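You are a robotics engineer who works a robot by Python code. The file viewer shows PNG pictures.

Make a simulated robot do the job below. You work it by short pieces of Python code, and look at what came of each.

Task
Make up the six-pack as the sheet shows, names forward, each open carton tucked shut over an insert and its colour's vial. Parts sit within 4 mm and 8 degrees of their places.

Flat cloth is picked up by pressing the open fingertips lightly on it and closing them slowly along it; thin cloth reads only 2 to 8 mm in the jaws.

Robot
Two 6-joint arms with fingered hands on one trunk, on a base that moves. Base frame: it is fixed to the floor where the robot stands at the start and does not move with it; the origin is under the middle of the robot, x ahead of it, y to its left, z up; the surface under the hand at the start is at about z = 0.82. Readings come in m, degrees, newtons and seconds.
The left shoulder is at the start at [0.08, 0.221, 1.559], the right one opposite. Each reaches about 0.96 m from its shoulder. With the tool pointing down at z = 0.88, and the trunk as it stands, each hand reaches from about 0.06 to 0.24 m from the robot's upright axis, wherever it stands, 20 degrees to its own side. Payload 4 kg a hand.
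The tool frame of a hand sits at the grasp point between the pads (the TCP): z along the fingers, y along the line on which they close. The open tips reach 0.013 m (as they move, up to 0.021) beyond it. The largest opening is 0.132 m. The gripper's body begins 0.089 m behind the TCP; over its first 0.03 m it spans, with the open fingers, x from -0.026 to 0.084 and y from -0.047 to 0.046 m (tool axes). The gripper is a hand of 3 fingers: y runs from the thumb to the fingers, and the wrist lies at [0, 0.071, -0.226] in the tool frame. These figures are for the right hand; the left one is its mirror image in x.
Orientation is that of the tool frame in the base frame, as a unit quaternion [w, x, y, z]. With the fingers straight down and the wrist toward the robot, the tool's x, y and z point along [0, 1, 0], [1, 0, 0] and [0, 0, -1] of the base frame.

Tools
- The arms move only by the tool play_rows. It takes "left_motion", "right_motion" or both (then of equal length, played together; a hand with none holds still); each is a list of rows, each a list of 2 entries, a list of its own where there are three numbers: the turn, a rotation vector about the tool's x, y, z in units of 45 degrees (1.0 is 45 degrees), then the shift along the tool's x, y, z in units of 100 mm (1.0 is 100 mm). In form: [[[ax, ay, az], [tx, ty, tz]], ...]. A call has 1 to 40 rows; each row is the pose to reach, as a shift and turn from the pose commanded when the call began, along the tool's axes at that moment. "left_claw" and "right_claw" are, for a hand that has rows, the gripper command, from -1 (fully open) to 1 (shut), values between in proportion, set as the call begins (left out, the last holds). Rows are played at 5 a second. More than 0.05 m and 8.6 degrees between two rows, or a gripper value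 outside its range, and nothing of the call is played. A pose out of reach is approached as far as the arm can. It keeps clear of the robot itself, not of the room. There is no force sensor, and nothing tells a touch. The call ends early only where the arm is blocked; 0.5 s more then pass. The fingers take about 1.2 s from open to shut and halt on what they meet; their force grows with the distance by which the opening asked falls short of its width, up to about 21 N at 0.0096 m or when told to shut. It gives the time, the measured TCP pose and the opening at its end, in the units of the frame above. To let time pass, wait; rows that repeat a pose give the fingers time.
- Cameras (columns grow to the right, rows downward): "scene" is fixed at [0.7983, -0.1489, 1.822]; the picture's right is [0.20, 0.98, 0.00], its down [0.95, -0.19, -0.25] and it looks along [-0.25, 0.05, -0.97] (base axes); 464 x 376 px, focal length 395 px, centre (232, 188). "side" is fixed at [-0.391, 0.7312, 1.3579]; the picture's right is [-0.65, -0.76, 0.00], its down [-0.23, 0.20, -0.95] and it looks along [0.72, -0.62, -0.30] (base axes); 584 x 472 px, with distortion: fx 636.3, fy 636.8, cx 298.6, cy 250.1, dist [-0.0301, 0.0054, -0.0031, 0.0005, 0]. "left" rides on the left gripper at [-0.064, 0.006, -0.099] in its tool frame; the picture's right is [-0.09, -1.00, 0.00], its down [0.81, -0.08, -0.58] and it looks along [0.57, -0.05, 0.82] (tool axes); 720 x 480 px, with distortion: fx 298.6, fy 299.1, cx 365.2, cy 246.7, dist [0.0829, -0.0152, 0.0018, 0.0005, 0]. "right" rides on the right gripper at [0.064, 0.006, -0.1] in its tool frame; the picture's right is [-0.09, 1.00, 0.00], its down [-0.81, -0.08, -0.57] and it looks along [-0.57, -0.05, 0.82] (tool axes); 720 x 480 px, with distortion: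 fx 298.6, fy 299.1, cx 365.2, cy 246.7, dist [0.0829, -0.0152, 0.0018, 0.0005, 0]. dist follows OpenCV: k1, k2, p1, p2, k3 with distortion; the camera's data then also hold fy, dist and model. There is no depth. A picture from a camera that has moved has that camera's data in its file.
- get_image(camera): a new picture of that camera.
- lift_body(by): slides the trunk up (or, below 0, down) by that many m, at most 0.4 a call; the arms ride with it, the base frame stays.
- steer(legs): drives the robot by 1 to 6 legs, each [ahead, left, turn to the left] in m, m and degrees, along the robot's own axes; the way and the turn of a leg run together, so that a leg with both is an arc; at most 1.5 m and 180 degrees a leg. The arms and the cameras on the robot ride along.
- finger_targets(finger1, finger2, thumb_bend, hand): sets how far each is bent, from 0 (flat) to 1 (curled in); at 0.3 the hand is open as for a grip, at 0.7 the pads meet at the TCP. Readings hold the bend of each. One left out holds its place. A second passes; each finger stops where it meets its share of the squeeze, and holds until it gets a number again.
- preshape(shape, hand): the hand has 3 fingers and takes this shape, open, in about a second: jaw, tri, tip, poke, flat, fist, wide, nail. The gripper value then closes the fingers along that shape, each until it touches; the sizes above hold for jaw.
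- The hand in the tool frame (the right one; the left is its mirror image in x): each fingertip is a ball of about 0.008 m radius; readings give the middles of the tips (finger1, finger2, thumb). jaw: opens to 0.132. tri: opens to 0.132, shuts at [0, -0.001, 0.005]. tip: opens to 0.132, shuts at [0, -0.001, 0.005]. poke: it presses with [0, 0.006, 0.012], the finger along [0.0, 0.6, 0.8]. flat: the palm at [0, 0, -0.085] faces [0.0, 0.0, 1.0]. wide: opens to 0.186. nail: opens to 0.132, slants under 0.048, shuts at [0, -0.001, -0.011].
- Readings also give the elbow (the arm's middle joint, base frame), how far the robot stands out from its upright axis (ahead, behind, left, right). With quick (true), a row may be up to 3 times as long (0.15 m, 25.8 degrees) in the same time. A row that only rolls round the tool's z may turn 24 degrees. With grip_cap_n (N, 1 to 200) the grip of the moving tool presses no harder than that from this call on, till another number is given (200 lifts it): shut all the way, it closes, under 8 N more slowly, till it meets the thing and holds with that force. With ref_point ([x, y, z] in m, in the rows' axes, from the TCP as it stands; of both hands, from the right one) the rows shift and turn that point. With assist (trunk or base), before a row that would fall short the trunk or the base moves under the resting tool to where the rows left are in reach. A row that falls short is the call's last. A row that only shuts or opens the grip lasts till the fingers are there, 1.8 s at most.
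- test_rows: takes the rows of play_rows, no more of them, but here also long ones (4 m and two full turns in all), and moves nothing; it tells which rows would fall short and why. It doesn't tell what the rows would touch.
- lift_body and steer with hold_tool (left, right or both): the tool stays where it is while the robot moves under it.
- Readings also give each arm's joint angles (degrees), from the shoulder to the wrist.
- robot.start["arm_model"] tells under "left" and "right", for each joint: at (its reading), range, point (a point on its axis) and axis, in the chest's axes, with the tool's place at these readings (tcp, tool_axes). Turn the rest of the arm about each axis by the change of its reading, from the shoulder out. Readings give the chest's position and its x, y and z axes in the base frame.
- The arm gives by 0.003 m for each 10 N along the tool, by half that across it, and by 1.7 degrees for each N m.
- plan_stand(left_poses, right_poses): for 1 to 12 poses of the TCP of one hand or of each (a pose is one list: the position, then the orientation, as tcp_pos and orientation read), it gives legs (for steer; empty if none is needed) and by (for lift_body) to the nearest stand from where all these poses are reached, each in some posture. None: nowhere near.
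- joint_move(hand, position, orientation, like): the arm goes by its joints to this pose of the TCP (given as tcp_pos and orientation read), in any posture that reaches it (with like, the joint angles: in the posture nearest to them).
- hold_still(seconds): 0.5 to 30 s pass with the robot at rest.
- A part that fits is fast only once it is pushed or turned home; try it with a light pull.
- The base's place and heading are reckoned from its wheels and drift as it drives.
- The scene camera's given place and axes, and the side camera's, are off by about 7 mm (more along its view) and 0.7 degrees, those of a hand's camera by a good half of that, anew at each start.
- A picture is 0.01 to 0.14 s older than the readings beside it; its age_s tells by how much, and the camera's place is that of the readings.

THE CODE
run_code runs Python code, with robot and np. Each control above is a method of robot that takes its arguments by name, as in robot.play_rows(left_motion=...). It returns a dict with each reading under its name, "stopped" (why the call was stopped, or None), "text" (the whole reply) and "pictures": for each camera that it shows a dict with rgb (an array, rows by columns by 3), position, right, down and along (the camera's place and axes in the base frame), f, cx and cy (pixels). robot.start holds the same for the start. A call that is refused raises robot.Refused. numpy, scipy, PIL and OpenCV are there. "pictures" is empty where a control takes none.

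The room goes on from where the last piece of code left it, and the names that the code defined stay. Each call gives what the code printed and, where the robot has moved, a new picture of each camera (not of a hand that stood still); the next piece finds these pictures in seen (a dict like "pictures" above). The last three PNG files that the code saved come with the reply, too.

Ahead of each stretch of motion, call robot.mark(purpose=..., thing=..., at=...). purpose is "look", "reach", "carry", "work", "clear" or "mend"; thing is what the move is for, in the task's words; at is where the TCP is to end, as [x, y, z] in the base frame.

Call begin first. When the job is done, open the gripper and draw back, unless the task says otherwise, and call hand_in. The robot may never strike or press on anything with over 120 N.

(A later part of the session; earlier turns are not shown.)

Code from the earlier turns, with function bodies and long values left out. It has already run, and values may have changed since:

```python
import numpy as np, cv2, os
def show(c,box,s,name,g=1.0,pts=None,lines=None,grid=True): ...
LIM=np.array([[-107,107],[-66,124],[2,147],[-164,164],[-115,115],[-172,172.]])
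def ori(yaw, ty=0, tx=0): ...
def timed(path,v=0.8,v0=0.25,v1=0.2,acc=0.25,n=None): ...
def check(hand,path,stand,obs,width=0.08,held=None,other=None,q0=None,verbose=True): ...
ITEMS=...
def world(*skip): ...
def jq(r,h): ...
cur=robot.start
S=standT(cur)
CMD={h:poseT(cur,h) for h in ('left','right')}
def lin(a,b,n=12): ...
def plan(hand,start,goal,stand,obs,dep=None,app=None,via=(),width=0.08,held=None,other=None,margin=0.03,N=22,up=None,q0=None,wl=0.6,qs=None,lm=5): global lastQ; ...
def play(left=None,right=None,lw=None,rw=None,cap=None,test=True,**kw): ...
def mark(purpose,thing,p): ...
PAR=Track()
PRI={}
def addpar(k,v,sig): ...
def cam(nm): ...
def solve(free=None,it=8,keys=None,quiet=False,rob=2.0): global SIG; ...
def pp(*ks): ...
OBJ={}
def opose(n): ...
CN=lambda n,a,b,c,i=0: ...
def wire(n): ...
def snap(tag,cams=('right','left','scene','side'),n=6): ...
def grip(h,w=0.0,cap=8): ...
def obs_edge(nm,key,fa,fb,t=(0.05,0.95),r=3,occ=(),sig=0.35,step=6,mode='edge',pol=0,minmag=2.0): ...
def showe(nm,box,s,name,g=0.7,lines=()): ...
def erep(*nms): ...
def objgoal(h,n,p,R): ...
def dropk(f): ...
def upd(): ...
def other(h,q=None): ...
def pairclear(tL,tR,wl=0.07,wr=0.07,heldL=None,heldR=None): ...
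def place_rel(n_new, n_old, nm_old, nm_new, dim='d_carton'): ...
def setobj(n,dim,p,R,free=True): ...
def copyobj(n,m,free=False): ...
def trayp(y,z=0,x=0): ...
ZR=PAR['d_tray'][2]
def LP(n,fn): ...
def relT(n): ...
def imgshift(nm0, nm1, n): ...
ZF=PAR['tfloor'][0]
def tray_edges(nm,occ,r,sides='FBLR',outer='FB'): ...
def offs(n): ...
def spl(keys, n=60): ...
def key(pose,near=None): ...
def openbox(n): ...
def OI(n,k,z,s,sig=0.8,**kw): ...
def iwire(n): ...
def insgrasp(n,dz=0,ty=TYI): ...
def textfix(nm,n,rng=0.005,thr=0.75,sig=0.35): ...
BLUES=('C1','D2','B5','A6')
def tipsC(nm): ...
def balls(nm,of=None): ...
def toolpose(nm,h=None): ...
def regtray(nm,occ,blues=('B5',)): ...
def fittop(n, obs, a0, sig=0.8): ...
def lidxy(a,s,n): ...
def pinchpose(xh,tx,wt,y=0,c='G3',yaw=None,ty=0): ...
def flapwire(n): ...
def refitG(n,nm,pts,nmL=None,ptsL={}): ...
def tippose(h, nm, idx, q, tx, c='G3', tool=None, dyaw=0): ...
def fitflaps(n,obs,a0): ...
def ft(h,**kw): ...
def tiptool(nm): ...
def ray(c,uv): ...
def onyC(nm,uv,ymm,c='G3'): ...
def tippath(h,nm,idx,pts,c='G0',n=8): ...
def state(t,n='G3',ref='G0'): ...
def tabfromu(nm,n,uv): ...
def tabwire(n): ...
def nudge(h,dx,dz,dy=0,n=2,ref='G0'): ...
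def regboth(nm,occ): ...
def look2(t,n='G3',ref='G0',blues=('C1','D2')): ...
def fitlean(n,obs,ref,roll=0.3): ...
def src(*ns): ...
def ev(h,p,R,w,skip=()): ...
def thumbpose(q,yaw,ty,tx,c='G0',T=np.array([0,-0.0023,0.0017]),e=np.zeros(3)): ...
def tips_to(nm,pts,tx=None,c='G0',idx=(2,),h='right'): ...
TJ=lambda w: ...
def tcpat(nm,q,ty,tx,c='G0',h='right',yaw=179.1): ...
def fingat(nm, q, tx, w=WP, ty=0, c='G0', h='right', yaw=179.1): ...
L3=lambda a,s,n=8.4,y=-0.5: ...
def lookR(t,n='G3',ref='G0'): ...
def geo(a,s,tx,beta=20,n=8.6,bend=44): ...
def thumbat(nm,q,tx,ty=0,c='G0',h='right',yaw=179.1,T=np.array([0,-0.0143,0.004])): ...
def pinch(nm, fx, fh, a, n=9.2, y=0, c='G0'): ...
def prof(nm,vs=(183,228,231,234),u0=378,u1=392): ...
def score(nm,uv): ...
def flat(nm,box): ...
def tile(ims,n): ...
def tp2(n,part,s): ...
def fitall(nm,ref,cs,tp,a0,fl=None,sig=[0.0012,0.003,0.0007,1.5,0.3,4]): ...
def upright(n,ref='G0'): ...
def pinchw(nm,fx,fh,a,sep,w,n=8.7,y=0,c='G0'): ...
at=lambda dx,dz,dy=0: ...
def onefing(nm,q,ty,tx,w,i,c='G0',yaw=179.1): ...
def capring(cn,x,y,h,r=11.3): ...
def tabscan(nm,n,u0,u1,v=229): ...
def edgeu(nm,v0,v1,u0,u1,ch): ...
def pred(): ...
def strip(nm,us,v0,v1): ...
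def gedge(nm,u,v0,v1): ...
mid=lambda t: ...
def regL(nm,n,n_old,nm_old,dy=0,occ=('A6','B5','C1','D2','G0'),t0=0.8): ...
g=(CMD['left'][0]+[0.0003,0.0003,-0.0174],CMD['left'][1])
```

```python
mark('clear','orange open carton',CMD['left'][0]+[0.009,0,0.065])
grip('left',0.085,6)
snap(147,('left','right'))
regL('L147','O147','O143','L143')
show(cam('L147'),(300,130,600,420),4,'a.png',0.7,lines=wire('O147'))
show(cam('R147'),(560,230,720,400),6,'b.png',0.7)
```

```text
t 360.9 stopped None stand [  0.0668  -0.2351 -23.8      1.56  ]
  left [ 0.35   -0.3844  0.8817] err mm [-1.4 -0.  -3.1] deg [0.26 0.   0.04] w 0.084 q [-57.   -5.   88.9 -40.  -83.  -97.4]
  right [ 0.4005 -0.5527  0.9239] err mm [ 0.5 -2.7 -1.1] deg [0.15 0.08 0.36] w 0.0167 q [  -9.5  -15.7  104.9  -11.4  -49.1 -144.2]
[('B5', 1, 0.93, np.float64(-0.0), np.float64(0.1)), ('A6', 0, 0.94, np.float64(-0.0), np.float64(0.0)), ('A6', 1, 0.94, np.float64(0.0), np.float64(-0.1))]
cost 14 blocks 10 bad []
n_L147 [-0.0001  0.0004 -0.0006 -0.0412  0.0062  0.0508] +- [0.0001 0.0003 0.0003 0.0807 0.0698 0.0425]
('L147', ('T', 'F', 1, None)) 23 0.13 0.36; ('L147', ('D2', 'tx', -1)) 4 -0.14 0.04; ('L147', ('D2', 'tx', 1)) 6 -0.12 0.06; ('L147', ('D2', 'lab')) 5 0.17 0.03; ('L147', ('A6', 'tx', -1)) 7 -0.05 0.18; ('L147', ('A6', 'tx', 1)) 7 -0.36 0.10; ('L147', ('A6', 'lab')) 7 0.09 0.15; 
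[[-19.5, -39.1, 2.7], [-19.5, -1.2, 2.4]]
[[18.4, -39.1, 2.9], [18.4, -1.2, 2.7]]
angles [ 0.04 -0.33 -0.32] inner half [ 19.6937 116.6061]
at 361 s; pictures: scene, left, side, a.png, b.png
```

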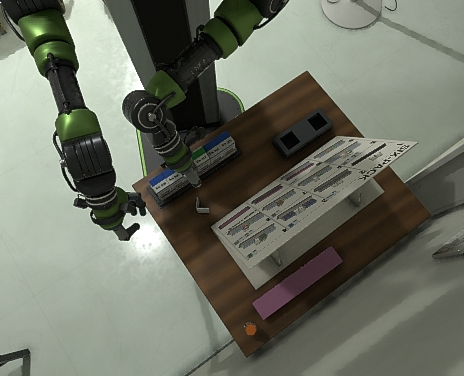

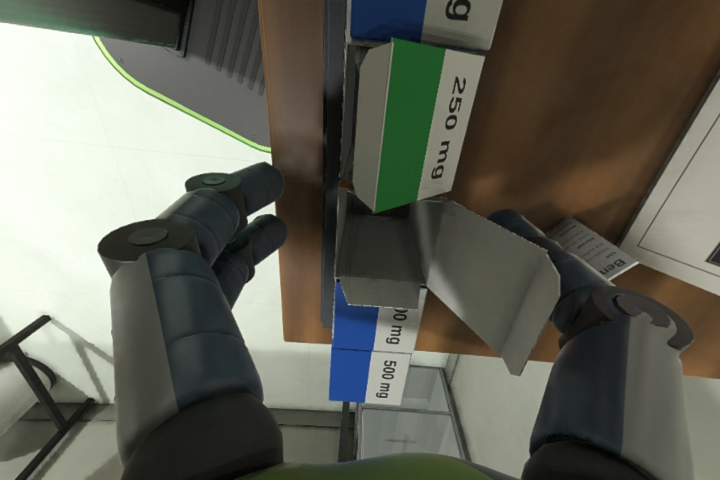

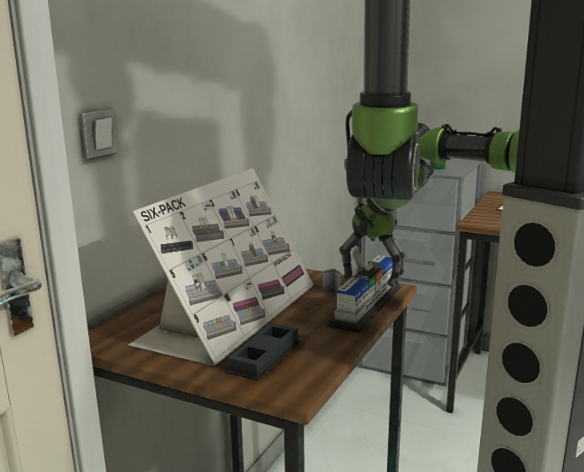

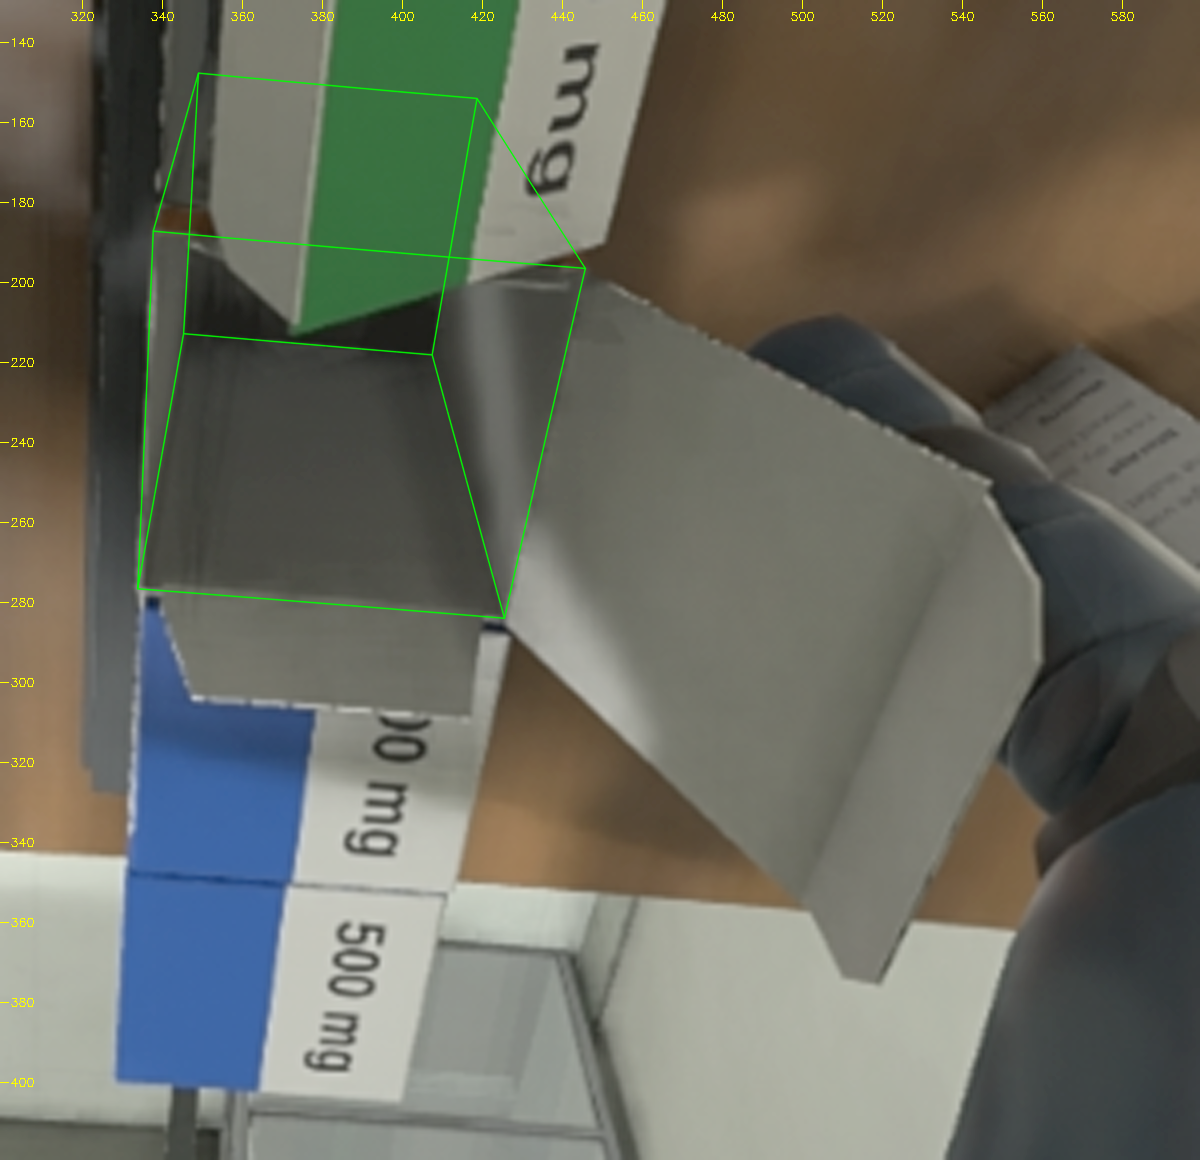

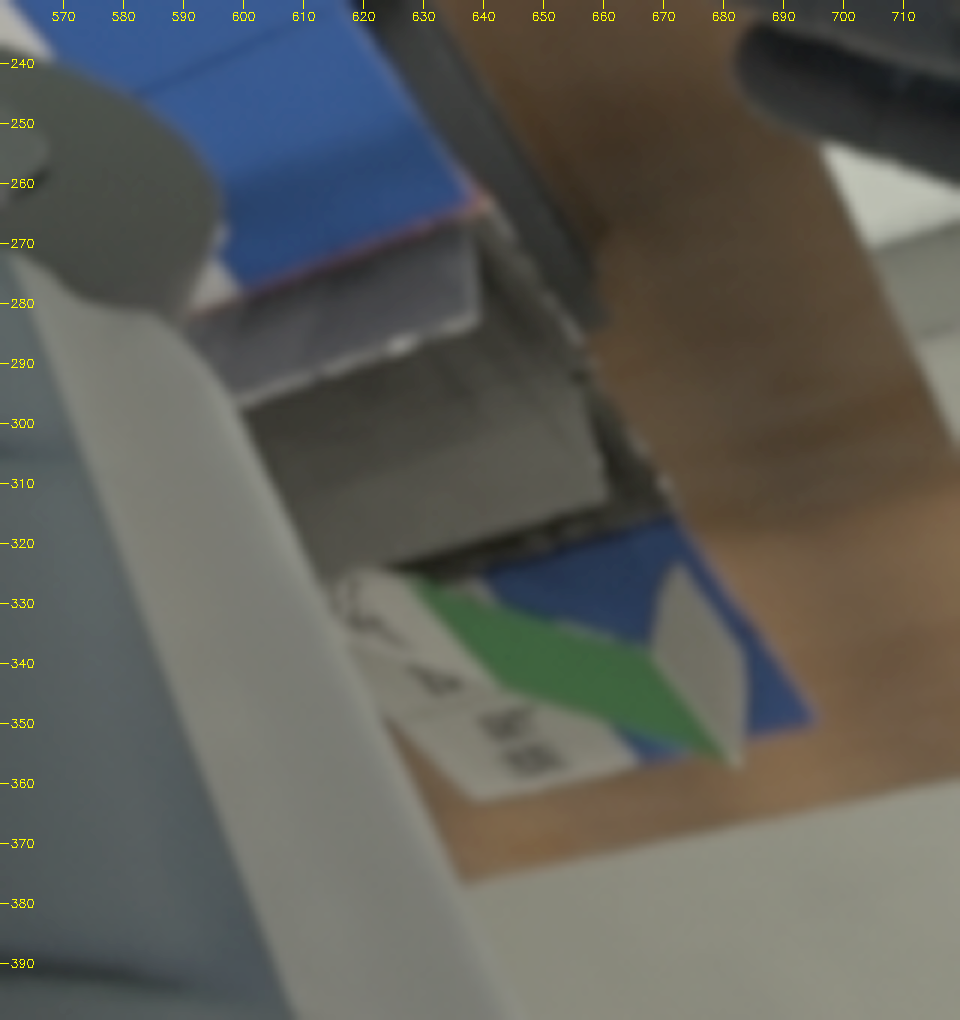

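```python
p_,R_=trayp(-0.0201,ZF,0.0);setobj('O0','d_open',p_,R_,False)
n=fitall('L147','O0',{(-1,-1,1):(334.3,277.3),(1,-1,1):(426.3,284.8),(1,1,1):(447.3,197.5),(-1,1,1):(338.6,188)},{('c',1):(544.5,249),('c',-1):(499.5,354),('t',1):(559.5,275.5),('t',-1):(519.8,375.3)},[117,20],sig=[0.0012,0.002,0.0004,1.5,0.5,1])
print(PAR['tabg'],offs(n)*1000,PAR['o_'+n])
show(cam('L147'),(300,130,600,420),4,'a.png',0.7,lines=wire(n)+tabwire(n))
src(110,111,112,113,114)
```

```text
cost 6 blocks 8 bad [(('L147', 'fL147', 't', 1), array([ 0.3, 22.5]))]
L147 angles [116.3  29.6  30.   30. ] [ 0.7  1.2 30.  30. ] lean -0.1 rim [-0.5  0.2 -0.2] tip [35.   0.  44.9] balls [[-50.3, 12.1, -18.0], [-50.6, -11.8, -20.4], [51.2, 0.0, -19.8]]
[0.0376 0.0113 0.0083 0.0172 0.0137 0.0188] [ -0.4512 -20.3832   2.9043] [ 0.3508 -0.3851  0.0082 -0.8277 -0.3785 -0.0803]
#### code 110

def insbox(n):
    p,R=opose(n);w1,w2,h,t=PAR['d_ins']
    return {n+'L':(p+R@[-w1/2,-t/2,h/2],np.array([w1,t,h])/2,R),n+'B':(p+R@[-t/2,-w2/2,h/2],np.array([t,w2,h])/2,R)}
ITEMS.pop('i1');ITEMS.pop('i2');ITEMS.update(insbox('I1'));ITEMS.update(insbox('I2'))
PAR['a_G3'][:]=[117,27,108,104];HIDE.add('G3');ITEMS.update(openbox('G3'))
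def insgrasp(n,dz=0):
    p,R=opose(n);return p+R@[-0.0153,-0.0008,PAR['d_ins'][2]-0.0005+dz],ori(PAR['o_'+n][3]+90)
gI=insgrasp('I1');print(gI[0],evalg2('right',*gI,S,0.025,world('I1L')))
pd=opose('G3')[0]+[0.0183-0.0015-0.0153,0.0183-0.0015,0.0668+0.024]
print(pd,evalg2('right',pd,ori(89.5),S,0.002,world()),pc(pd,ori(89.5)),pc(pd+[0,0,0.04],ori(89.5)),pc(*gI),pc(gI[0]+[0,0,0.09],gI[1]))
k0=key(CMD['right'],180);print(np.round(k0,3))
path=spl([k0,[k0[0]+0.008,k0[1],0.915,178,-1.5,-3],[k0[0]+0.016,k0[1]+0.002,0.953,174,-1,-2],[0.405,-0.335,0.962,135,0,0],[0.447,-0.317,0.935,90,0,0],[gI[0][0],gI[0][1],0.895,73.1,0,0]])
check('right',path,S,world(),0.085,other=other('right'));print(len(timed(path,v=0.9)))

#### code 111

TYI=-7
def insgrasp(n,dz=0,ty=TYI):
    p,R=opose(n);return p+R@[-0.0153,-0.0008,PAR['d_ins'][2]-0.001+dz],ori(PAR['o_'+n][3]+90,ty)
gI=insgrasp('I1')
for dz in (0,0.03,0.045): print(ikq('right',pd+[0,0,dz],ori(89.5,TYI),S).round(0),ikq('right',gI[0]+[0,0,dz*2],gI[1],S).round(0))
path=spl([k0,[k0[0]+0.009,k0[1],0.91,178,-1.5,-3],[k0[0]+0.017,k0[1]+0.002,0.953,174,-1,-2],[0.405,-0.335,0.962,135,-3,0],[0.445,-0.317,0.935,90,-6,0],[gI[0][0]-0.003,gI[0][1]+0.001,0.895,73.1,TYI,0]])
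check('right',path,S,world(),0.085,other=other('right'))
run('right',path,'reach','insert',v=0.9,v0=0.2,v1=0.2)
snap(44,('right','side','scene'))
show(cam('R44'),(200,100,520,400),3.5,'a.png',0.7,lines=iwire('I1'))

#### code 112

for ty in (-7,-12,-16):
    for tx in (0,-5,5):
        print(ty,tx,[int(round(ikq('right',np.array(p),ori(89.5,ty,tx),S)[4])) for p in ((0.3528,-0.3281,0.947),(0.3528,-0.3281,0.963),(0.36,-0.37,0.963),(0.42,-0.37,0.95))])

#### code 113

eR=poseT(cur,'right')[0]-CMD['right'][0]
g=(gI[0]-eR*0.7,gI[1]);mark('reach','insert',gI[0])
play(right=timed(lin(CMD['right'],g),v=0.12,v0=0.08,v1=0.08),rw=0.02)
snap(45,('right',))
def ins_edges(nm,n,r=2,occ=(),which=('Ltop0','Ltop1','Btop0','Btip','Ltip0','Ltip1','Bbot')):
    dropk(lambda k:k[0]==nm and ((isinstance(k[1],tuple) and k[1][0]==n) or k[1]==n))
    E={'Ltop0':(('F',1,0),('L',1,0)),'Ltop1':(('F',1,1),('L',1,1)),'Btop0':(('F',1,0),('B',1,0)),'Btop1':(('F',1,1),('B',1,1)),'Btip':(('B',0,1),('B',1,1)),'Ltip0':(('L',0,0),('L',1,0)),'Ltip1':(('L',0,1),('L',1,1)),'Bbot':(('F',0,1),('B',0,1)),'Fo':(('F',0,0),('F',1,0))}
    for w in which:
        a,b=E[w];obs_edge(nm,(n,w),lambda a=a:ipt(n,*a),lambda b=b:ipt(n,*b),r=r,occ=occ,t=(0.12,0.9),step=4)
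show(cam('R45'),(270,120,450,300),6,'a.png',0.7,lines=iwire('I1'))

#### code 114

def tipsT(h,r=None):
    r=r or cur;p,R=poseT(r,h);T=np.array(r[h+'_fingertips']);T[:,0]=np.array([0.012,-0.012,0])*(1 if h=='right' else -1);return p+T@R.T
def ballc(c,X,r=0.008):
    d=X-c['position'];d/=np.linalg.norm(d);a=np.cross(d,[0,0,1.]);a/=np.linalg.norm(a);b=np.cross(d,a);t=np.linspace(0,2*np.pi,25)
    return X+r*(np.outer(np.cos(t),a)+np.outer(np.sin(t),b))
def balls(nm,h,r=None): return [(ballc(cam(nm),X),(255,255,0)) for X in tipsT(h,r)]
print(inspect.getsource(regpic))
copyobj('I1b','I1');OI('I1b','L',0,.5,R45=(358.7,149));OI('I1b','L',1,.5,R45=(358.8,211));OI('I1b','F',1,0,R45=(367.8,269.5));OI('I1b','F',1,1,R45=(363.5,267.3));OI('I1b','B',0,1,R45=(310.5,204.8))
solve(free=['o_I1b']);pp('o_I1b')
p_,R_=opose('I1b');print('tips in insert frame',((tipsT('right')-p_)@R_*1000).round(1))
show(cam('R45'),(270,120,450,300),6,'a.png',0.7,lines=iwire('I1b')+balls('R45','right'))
at 361 s; pictures: a.png
```

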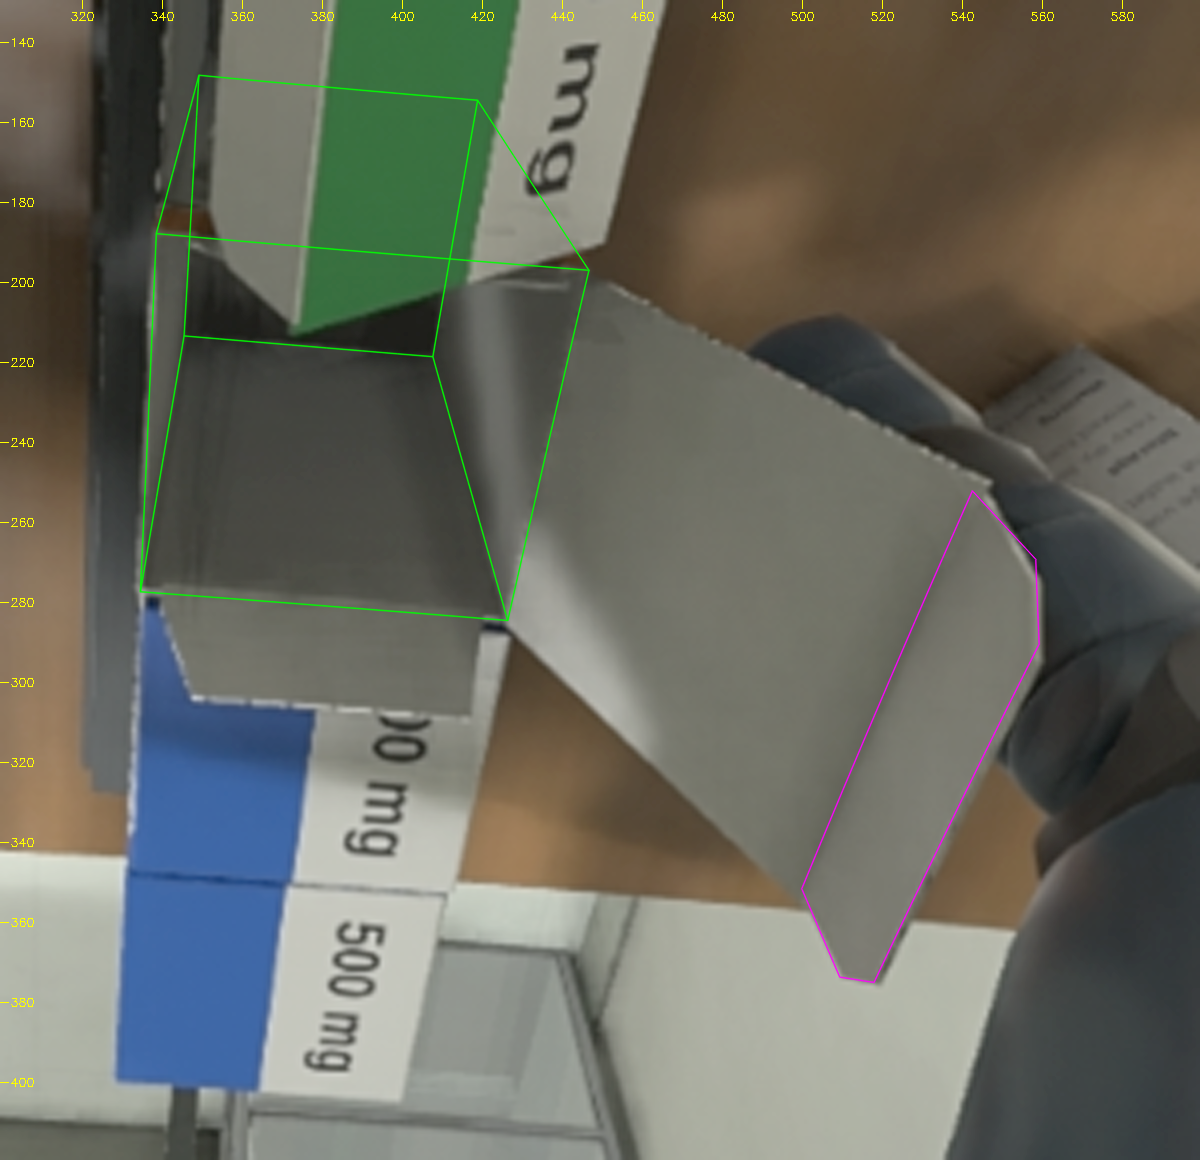

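```python
copyobj('O4','fL147');PAR['o_O4'][2]=PAR['o_T'][2]+ZF;PAR['o_O4'][4:]=0;addpar('a_O4',[116.3,29,90,108],30);copyobj('O0','O4')
PAR['o_G0'][:2]=trayp(0.0204,ZF,0.0004)[0][:2]
ITEMS.update(openbox('O4'))
gI=insgrasp('I2',ty=-7);print(gI[0],key(gI))
for yaw,p,ty,tx in ((138,(0.40,-0.55,0.925),-12,0),(90,(0.42,-0.52,0.92),-12,0),(45,(0.44,-0.49,0.91),-12,-10),(0,(0.45,-0.46,0.90),-10,-15),(-36.5,(0.458,-0.411,0.895),-7,-5),(-36.5,(0.458,-0.411,0.871),-7,0),(89.5,(0.352,-0.368,0.93),-7,0),(89.5,(0.352,-0.368,0.96),-7,0)):
    print(yaw,p,ev('right',p,ori(yaw,ty,tx),0.02))
for ty in (0,15,25,35):
    for p in ((0.352,-0.16,0.90),(0.352,-0.14,0.93)): print(ty,p,ev('left',p,ori(179,ty),0.085))
print(LIM)
show(cam('L142'),(440,150,560,240),8,'a.png',0.7,lines=iwire('I2'))
```

```text
[ 0.4584 -0.411   0.8713] [np.float64(0.45838612842672155), np.float64(-0.4110376002066249), np.float64(0.871342176668848), np.float64(-36.475787836516766), np.float64(-6.999999999999999), np.float64(-2.7367756816168204e-15)]
138 (0.4, -0.55, 0.925) ({}, array([  -9.,  -17.,  106.,  -12.,  -49., -143.]))
90 (0.42, -0.52, 0.92) ({}, array([-27.,  -9.,  98., -41., -83., -79.]))
45 (0.44, -0.49, 0.91) ({}, array([ -29.,   -1.,   89.,  -28., -105.,  -40.]))
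0 (0.45, -0.46, 0.9) ({'A6': (0.031, 22), 'B5': (0.032, 22), 'I2L': (0.032, 14), 'I2B': (0.032, 14), 'O4_lid': (0.035, 21)}, array([ -31.,    5.,   82.,   -7., -113.,    8.]))
-36.5 (0.458, -0.411, 0.895) ({'sheet': (0.033, 13), 'I2L': (0.015, 24), 'I2B': (0.013, 24), 'O4_lid': (0.015, 21)}, array([ -30.,   14.,   68.,   20., -112.,   48.]))
-36.5 (0.458, -0.411, 0.871) ({'sheet': (0.019, 13), 'I2L': (0.009, 19), 'I2B': (0.005, 24), 'O4_lid': (0.022, 21)}, array([ -28.,   19.,   57.,   22., -110.,   45.]))
89.5 (0.352, -0.368, 0.93) ({'B5': (0.026, 24), 'D2': (0.029, 14), 'G3_body': (0.018, 14), 'G3_lid': (-0.008, 14), 'O4_body': (0.02, 24), 'O4_flaps': (0.009, 24), 'O4_lid': (0.016, 19)}, array([ -56.,   -9.,  100.,  -38., -107.,  -61.]))
89.5 (0.352, -0.368, 0.96) ({'G3_lid': (0.022, 14), 'O4_lid': (0.027, 19)}, array([ -56.,   -9.,  106.,  -39., -111.,  -64.]))
0 (0.352, -0.16, 0.9) ({}, array([ -37.,  -41.,  116.,  -40.,  -60., -104.]))
0 (0.352, -0.14, 0.93) ({}, array([ -31.,  -45.,  122.,  -38.,  -58., -111.]))
15 (0.352, -0.16, 0.9) ({}, array([ -10.,  -47.,  116.,  -21.,  -30., -128.]))
15 (0.352, -0.14, 0.93) ({'col': (-0.01, 37)}, array([   8.,  -50.,  122.,    3.,  -30., -162.]))
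25 (0.352, -0.16, 0.9) ({'col': (-0.082, 37)}, array([ 26., -47., 114.,  42., -32., 157.]))
25 (0.352, -0.14, 0.93) ({'col': (-0.137, 37)}, array([ 46., -49., 119.,  47., -49., 141.]))
35 (0.352, -0.16, 0.9) ({'col': (-0.085, 37)}, array([ 57., -44., 109.,  58., -59., 129.]))
35 (0.352, -0.14, 0.93) ({'col': (-0.041, 37)}, array([ 70., -44., 115.,  54., -72., 127.]))
[[-107.  107.]
 [ -66.  124.]
 [   2.  147.]
 [-164.  164.]
 [-115.  115.]
 [-172.  172.]]
at 361 s; pictures: a.png
```

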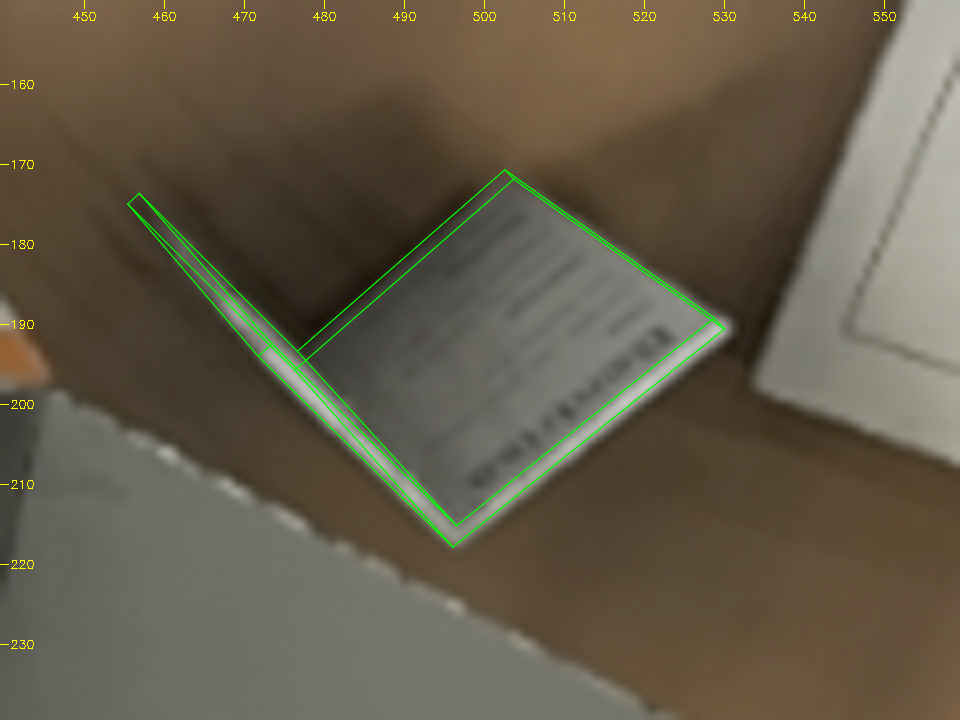

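```python
PAR['a_O4'][2]=117
kL=key(CMD['left'],180);print(np.round(kL,3))
parkL=[0.39,-0.135,0.935,179,3,0]
pathL=spl([kL,[kL[0]+0.003,kL[1],kL[2]+0.025,178.7,-5,-0.5],[kL[0]+0.006,kL[1]+0.004,0.952,178.7,-5,0],[0.365,-0.335,0.975,179,-4,0],[0.38,-0.22,0.965,179,0,0],parkL],n=100)
check('left',pathL,S,world(),0.085,other=other('left'))
tL=timed(pathL,v=0.8,v0=0.15,v1=0.2,acc=0.2);print(len(tL))
pre=(gI[0]+[-0.001,-0.002,0.022],ori(-36.5,-7,-3))
pathR=plan('right',CMD['right'],pre,S,world(),via=[(np.array([0.44,-0.49,0.915]),ori(45,-12,-10))],width=0.03,margin=0.03,qs=jq(cur,'right'),lm=3)
check('right',pathR,S,world(),0.03)
tR=timed(pathR,v=0.95,v0=0.25,v1=0.2);print(len(tR))
for p,R in tR: print(np.round(key((p,R)),3))
for d in (2,4,6): print(d,pairclear(tL,[CMD['right']]*d+tR,0.085,0.03))
```

```text
[  0.351  -0.384   0.885 178.649  -5.18   -0.724]
left len 6.6 qmin [ -57.  -43.   90.  -40.  -92. -136.] qmax [ -8.  -5. 124. -24. -46. -98.] near {'T': (0.03, 0, 24), 'B5': (0.023, 4, 14), 'I2B': (0.024, 0, 24), 'G3_body': (0.022, 3, 19), 'G3_lid': (0.026, 8, 19), 'O4_body': (0.021, 4, 14), 'O4_flaps': (0.022, 5, 19), 'O4_lid': (-0.001, 0, 21)}
12
right len 20.9 qmin [ -33.  -17.   66.  -29. -113. -143.] qmax [ -9.  15. 106.  21. -49.  47.] near {'sheet': (0.029, 58, 13), 'I2L': (0.018, 59, 24), 'I2B': (0.01, 59, 24), 'O4_lid': (0.015, 59, 21)}
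25
[  0.403  -0.547   0.925 134.813 -12.825  -0.588]
[  0.406  -0.543   0.926 129.377 -13.705  -1.833]
[  0.411  -0.537   0.926 121.741 -14.683  -3.629]
[  0.417  -0.53    0.927 113.33  -15.466  -5.617]
[  0.422  -0.523   0.927 104.874 -15.962  -7.602]
[  0.428  -0.515   0.928  96.394 -16.181  -9.559]
[  0.433  -0.508   0.928  87.911 -16.132 -11.459]
[  0.438  -0.5     0.928  79.445 -15.828 -13.274]
[  0.444  -0.492   0.928  71.014 -15.28  -14.971]
[  0.449  -0.484   0.929  62.63  -14.507 -16.52 ]
[  0.454  -0.476   0.929  54.306 -13.53  -17.89 ]
[  0.46   -0.468   0.929  46.046 -12.375 -19.055]
[  0.465  -0.46    0.93   37.852 -11.073 -19.989]
[  0.47   -0.452   0.93   29.721  -9.658 -20.668]
[  0.475  -0.444   0.931  21.645  -8.17  -21.064]
[  0.479  -0.436   0.931  13.616  -6.656 -21.144]
[  0.483  -0.428   0.931   5.625  -5.178 -20.857]
[  0.485  -0.42    0.931  -2.329  -3.828 -20.114]
[  0.486  -0.413   0.929 -10.221  -2.759 -18.748]
[  0.483  -0.406   0.926 -17.925  -2.245 -16.446]
[  0.479  -0.403   0.921 -24.644  -2.53  -13.389]
[  0.474  -0.402   0.914 -29.711  -3.493 -10.165]
[  0.468  -0.405   0.906 -33.14   -4.824  -7.123]
[  0.462  -0.409   0.899 -35.303  -6.07   -4.684]
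[  0.457  -0.413   0.893 -36.5    -7.     -3.   ]
2 [0.042 0.038 0.038 0.064 0.098 0.128 0.159 0.185 0.207 0.222 0.233 0.238 0.232 0.227 0.218 0.203 0.191 0.181 0.174 0.168 0.165 0.164 0.168 0.174
 0.18  0.186 0.192]
4 [0.042 0.038 0.041 0.072 0.11  0.146 0.178 0.204 0.225 0.24  0.249 0.253 0.245 0.238 0.232 0.227 0.218 0.203 0.191 0.181 0.174 0.168 0.165 0.164
 0.168 0.174 0.18  0.186 0.192]
6 [0.042 0.038 0.041 0.072 0.113 0.154 0.192 0.223 0.245 0.258 0.266 0.268 0.26  0.253 0.245 0.238 0.232 0.227 0.218 0.203 0.191 0.181 0.174 0.168
 0.165 0.164 0.168 0.174 0.18  0.186 0.192]
at 361 s; pictures: none, as the robot has not moved
```

```python
mark('reach','insert',gI[0])
play(left=tL,right=[CMD['right']]*2+tR,rw=0.026)
snap(148,('right','left','scene','side'))
show(cam('R148'),(220,80,520,380),3.6,'a.png',0.7,lines=iwire('I2')+balls('R148','right'))
show(cam('L148'),(280,280,440,460),6,'b.png',0.7,lines=wire('O4')[1:2]+wire('G0')[1:2])
```

```text
t 366.9 stopped None stand [  0.0668  -0.2351 -23.8      1.5592]
  left [ 0.3895 -0.1347  0.9344] err mm [-0.5  0.3 -0.6] deg [ 0.68 -0.04 -0.06] w 0.0841 q [  -8.7  -42.4  122.4  -25.4  -46.5 -135.3]
  right [ 0.4607 -0.4121  0.8903] err mm [ 3.4  0.9 -3. ] deg [ 0.1  -0.13 -0.02] w 0.0269 q [ -29.5   16.9   63.8   20.9 -111.9   46.6]
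Traceback (most recent call last):
  File "code139", line 33, in balls
    def balls(nm,of=None): return [(ballc(cam(nm),X),(255,255,0)) for X in tipsC(of or nm)]
                                                                           ~~~~~^^^^^^^^^^
  File "code139", line 17, in tipsC
    p,R=toolpose(nm);return p+tiptool(nm)@R.T
        ~~~~~~~~^^^^
  File "code145", line 5, in toolpose
    if h is None or h==KIND[nm]: return _tp_cam(nm)
                                        ~~~~~~~^^^^
  File "code139", line 12, in toolpose
    h=KIND[nm];c=cam(nm);Rc=np.stack([c['right'],c['down'],c['along']]);t,R=MOUNT[h];d=PAR['tc_'+h];Rt=Rc.T@R
      ~~~~^^^^
KeyError: 'right'
at 367 s; pictures: scene, right, left, side
```

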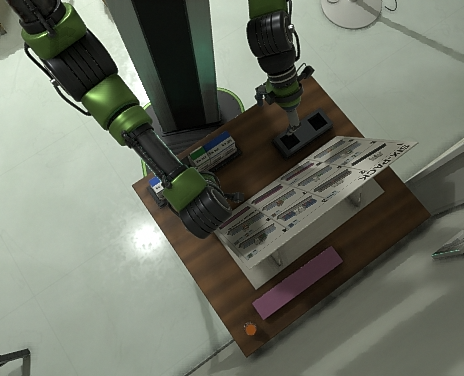

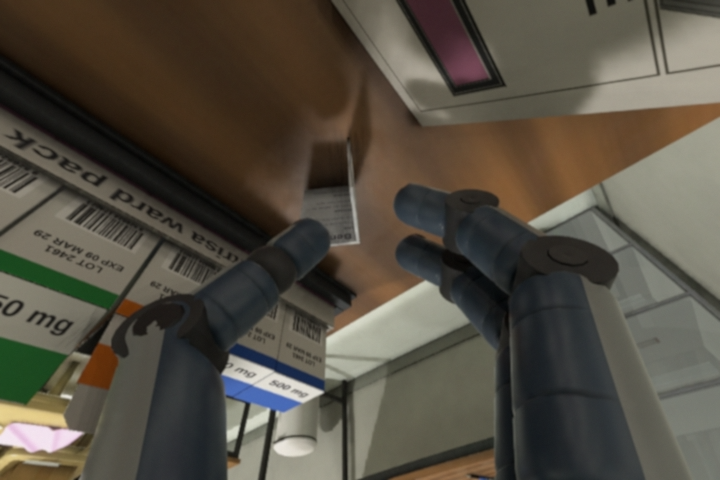

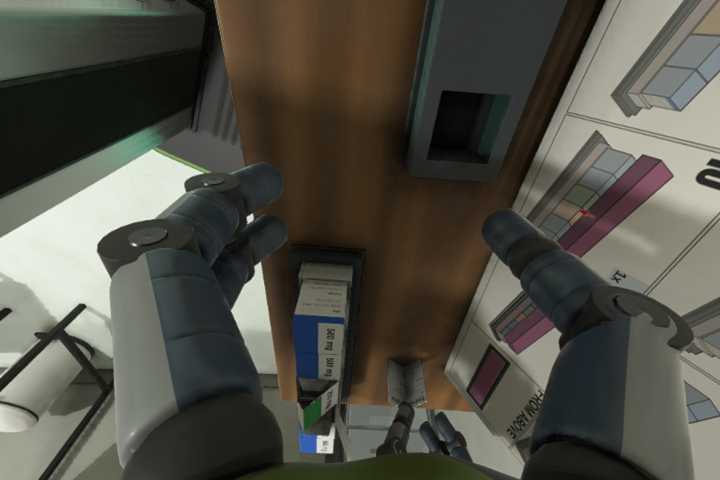

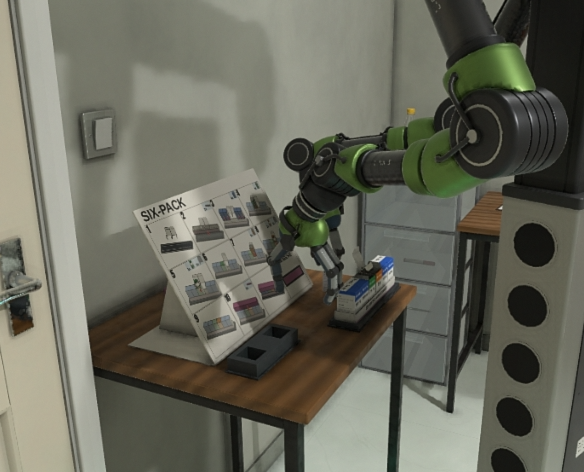

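```python
show(cam('R148'),(270,110,450,290),6,'a.png',0.7,lines=iwire('I2')+balls('R148'))
show(cam('L148'),(280,280,440,460),6,'b.png',0.7)
show(cam('R47'),(0,0,720,300),2,'c.png',0.7)
```

```text
at 367 s; pictures: a.png, b.png, c.png
```

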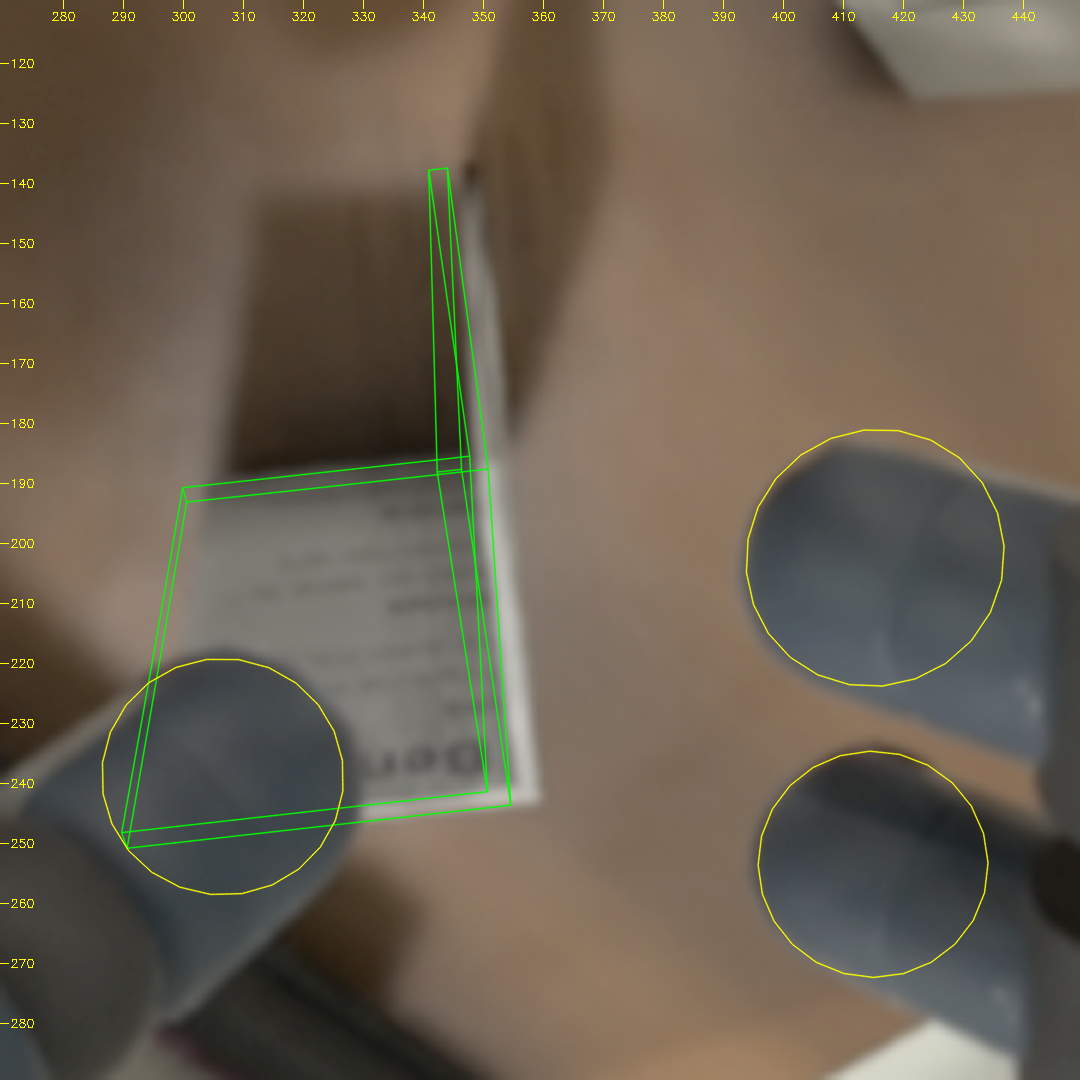

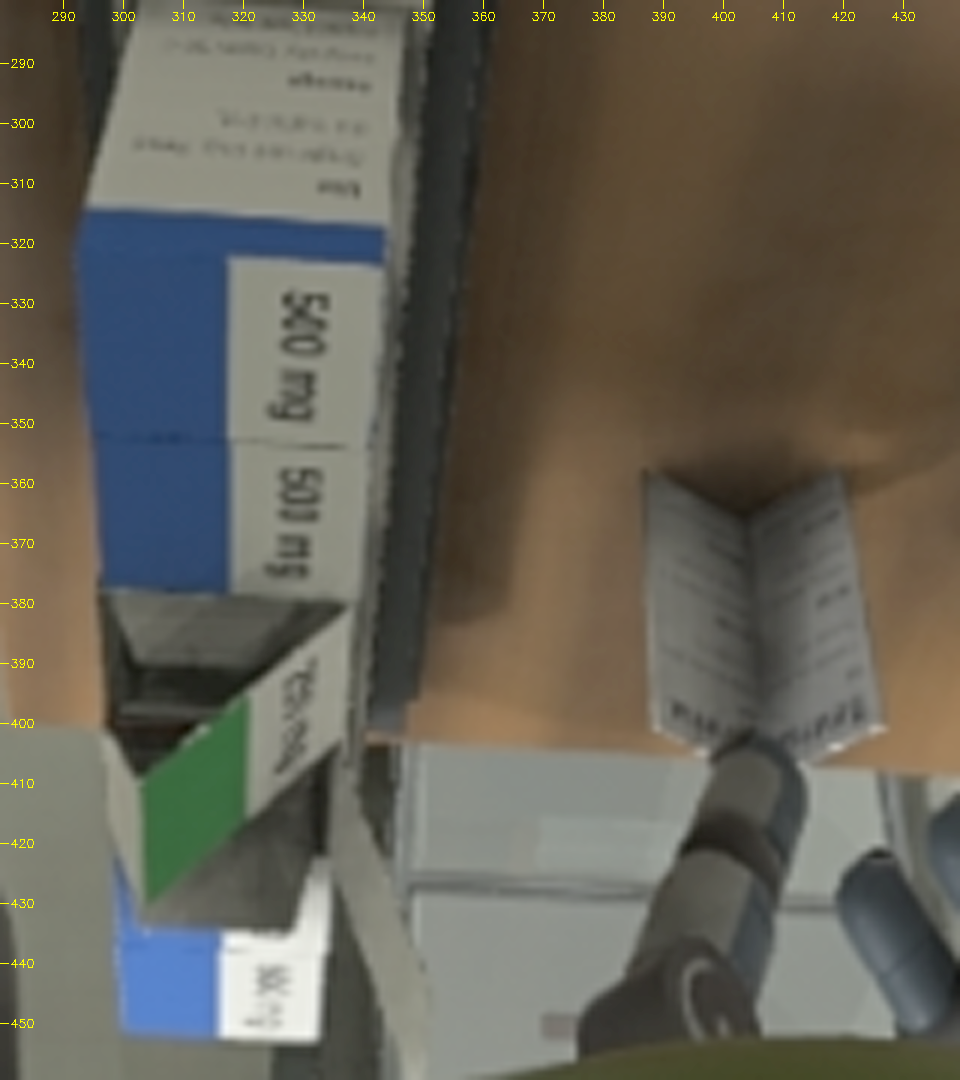

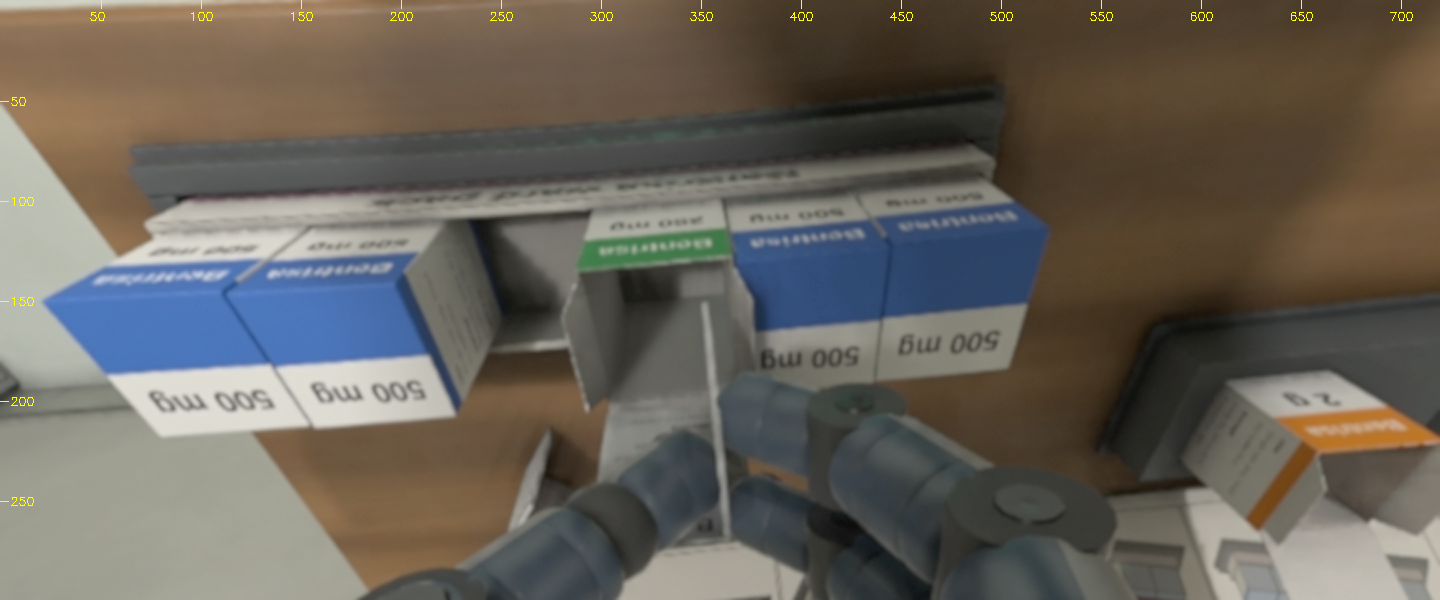

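```python
copyobj('I2b','I2');PRI['o_I2b'][1][:]=[0.004,0.004,0.001,3,0.3,0.3]
OI('I2b','L',0,.5,R148=(348,136.5));OI('I2b','L',1,.5,R148=(352.6,186.3));OI('I2b','F',1,0,R148=(359.4,243));OI('I2b','F',1,1,R148=(355.5,240.5));OI('I2b','B',0,1,sig=1.5,R148=(305.5,191.5))
solve(free=['o_I2b']);pp('o_I2b')
p_,R_=opose('I2b');print('tips in insert frame',((tipsC('R148')-p_)@R_*1000).round(1))
gI=insgrasp('I2b',ty=-7);pt,Rt=toolpose('R148')
g=(gI[0]-(pt-CMD['right'][0]),gI[1]);print(np.round(key(g),4),ev('right',*gI,0.02))
mark('reach','insert',gI[0])
play(right=timed(lin(CMD['right'],g),v=0.12,v0=0.08,v1=0.08),rw=0.018)
snap(149,('right',))
show(cam('R149'),(270,120,450,300),6,'a.png',0.7,lines=iwire('I2b')+balls('R149'))
```

```text
cost 4 blocks 5 bad []
o_I2b [   0.452    -0.4251    0.     -127.7973   -0.0214   -0.071 ] +- [0.0004 0.0004 0.0008 0.6957 0.2607 0.2641]
tips in insert frame [[-27.6  22.5  63.6]
 [ -3.8  23.   66.2]
 [-14.8 -21.1  63.3]]
[  0.4557  -0.4123   0.8751 -37.7973  -7.      -0.    ] ({'sheet': (0.017, 13), 'I2L': (0.006, 24), 'I2B': (0.006, 24), 'O4_lid': (0.025, 21)}, array([ -28.,   19.,   56.,   22., -109.,   46.]))
t 368.7 stopped None stand [  0.0668  -0.2351 -23.8      1.5592]
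  left [ 0.3895 -0.1347  0.9344] err mm [-0.5  0.3 -0.6] deg [ 0.68 -0.04 -0.06] w 0.0841 q [  -8.7  -42.4  122.4  -25.4  -46.5 -135.3]
  right [ 0.4567 -0.4127  0.8733] err mm [ 1.  -0.4 -1.8] deg [-0.06  0.1   0.23] w 0.0178 q [ -28.4   19.2   56.9   22.5 -110.    45.8]
at 369 s; pictures: scene, right, side, a.png
```

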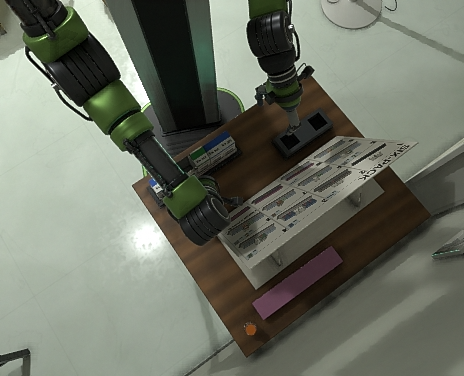

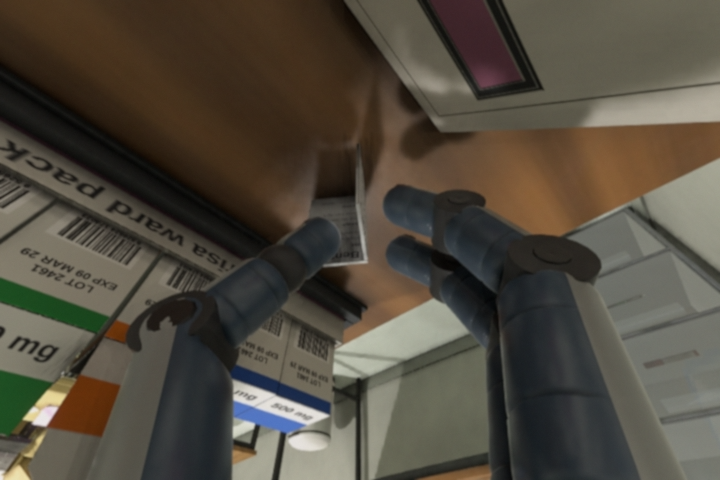

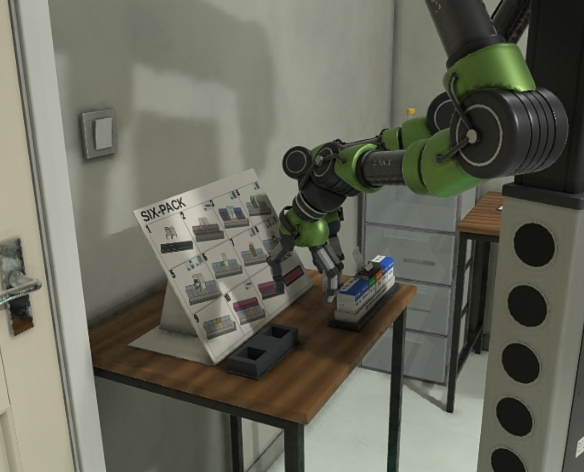

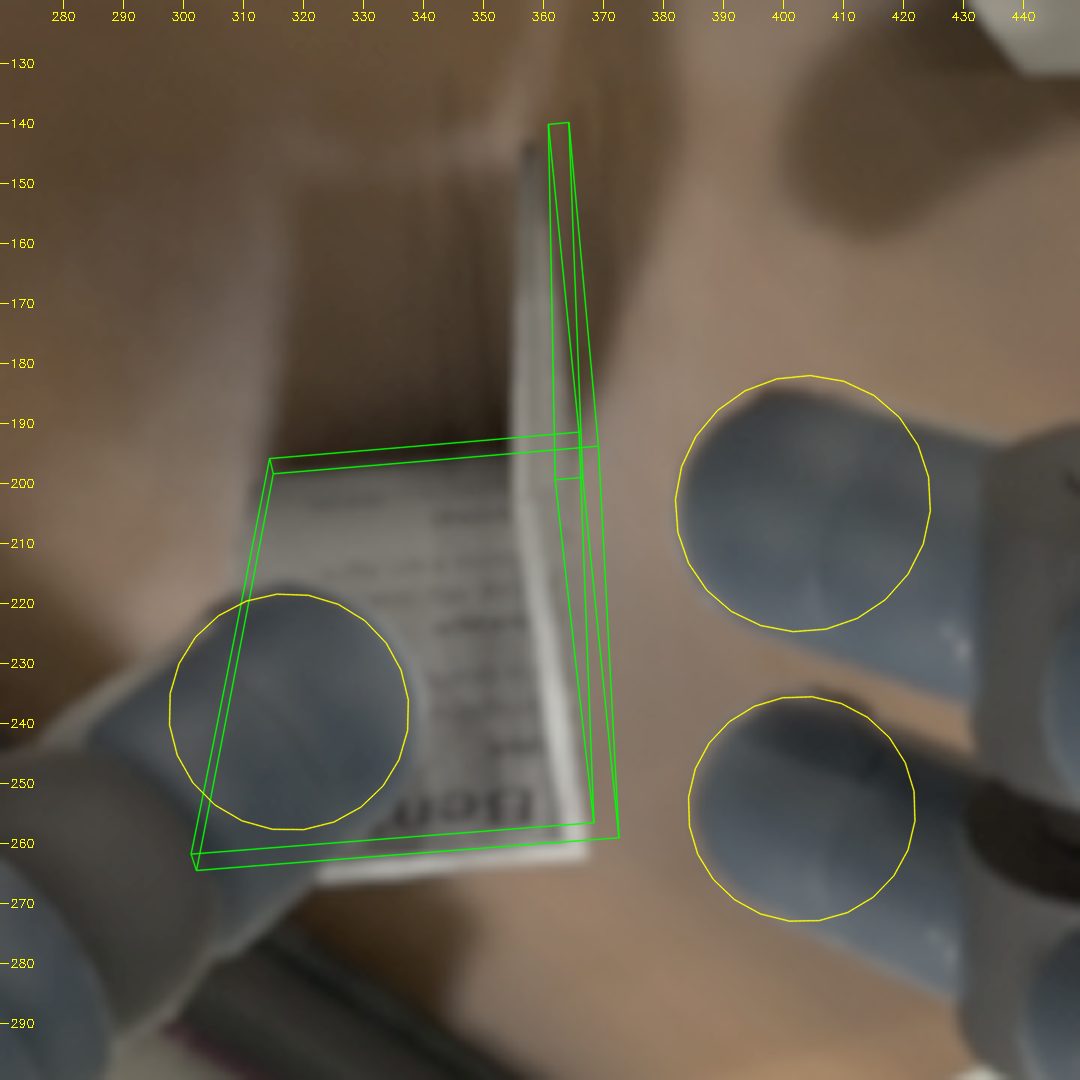

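```python
copyobj('I2c','I2b');PRI['o_I2c'][1][:]=[0.004,0.004,0.002,3,0.3,0.3]
OI('I2c','L',0,.5,R149=(357.8,143.5));OI('I2c','L',1,.5,R149=(357,203));OI('I2c','F',1,0,R149=(367.4,262.5));OI('I2c','F',1,1,R149=(363.2,260));OI('I2c','B',0,1,sig=1.5,R149=(311.5,201))
solve(free=['o_I2c']);pp('o_I2c')
p_,R_=opose('I2c');print('tips in insert frame',((tipsC('R149')-p_)@R_*1000).round(1),PAR['d_ins'])
p_,R_=opose('I1b');print('green one was',((tipsC('R45')-p_)@R_*1000).round(1))
```

```text
cost 2 blocks 5 bad []
o_I2c [   0.4495   -0.4247    0.0006 -126.9525    0.0742   -0.1842] +- [0.0005 0.0005 0.0008 0.6099 0.2511 0.2623]
tips in insert frame [[-24.6  16.1  46.4]
 [ -0.7  15.3  49.2]
 [-13.3 -18.9  48.6]] [0.0301 0.0302 0.0515 0.0016]
green one was [[-27.   18.3  44.5]
 [ -3.2  18.1  47.2]
 [-15.2 -20.1  46.7]]
at 369 s; pictures: none, as the robot has not moved
```

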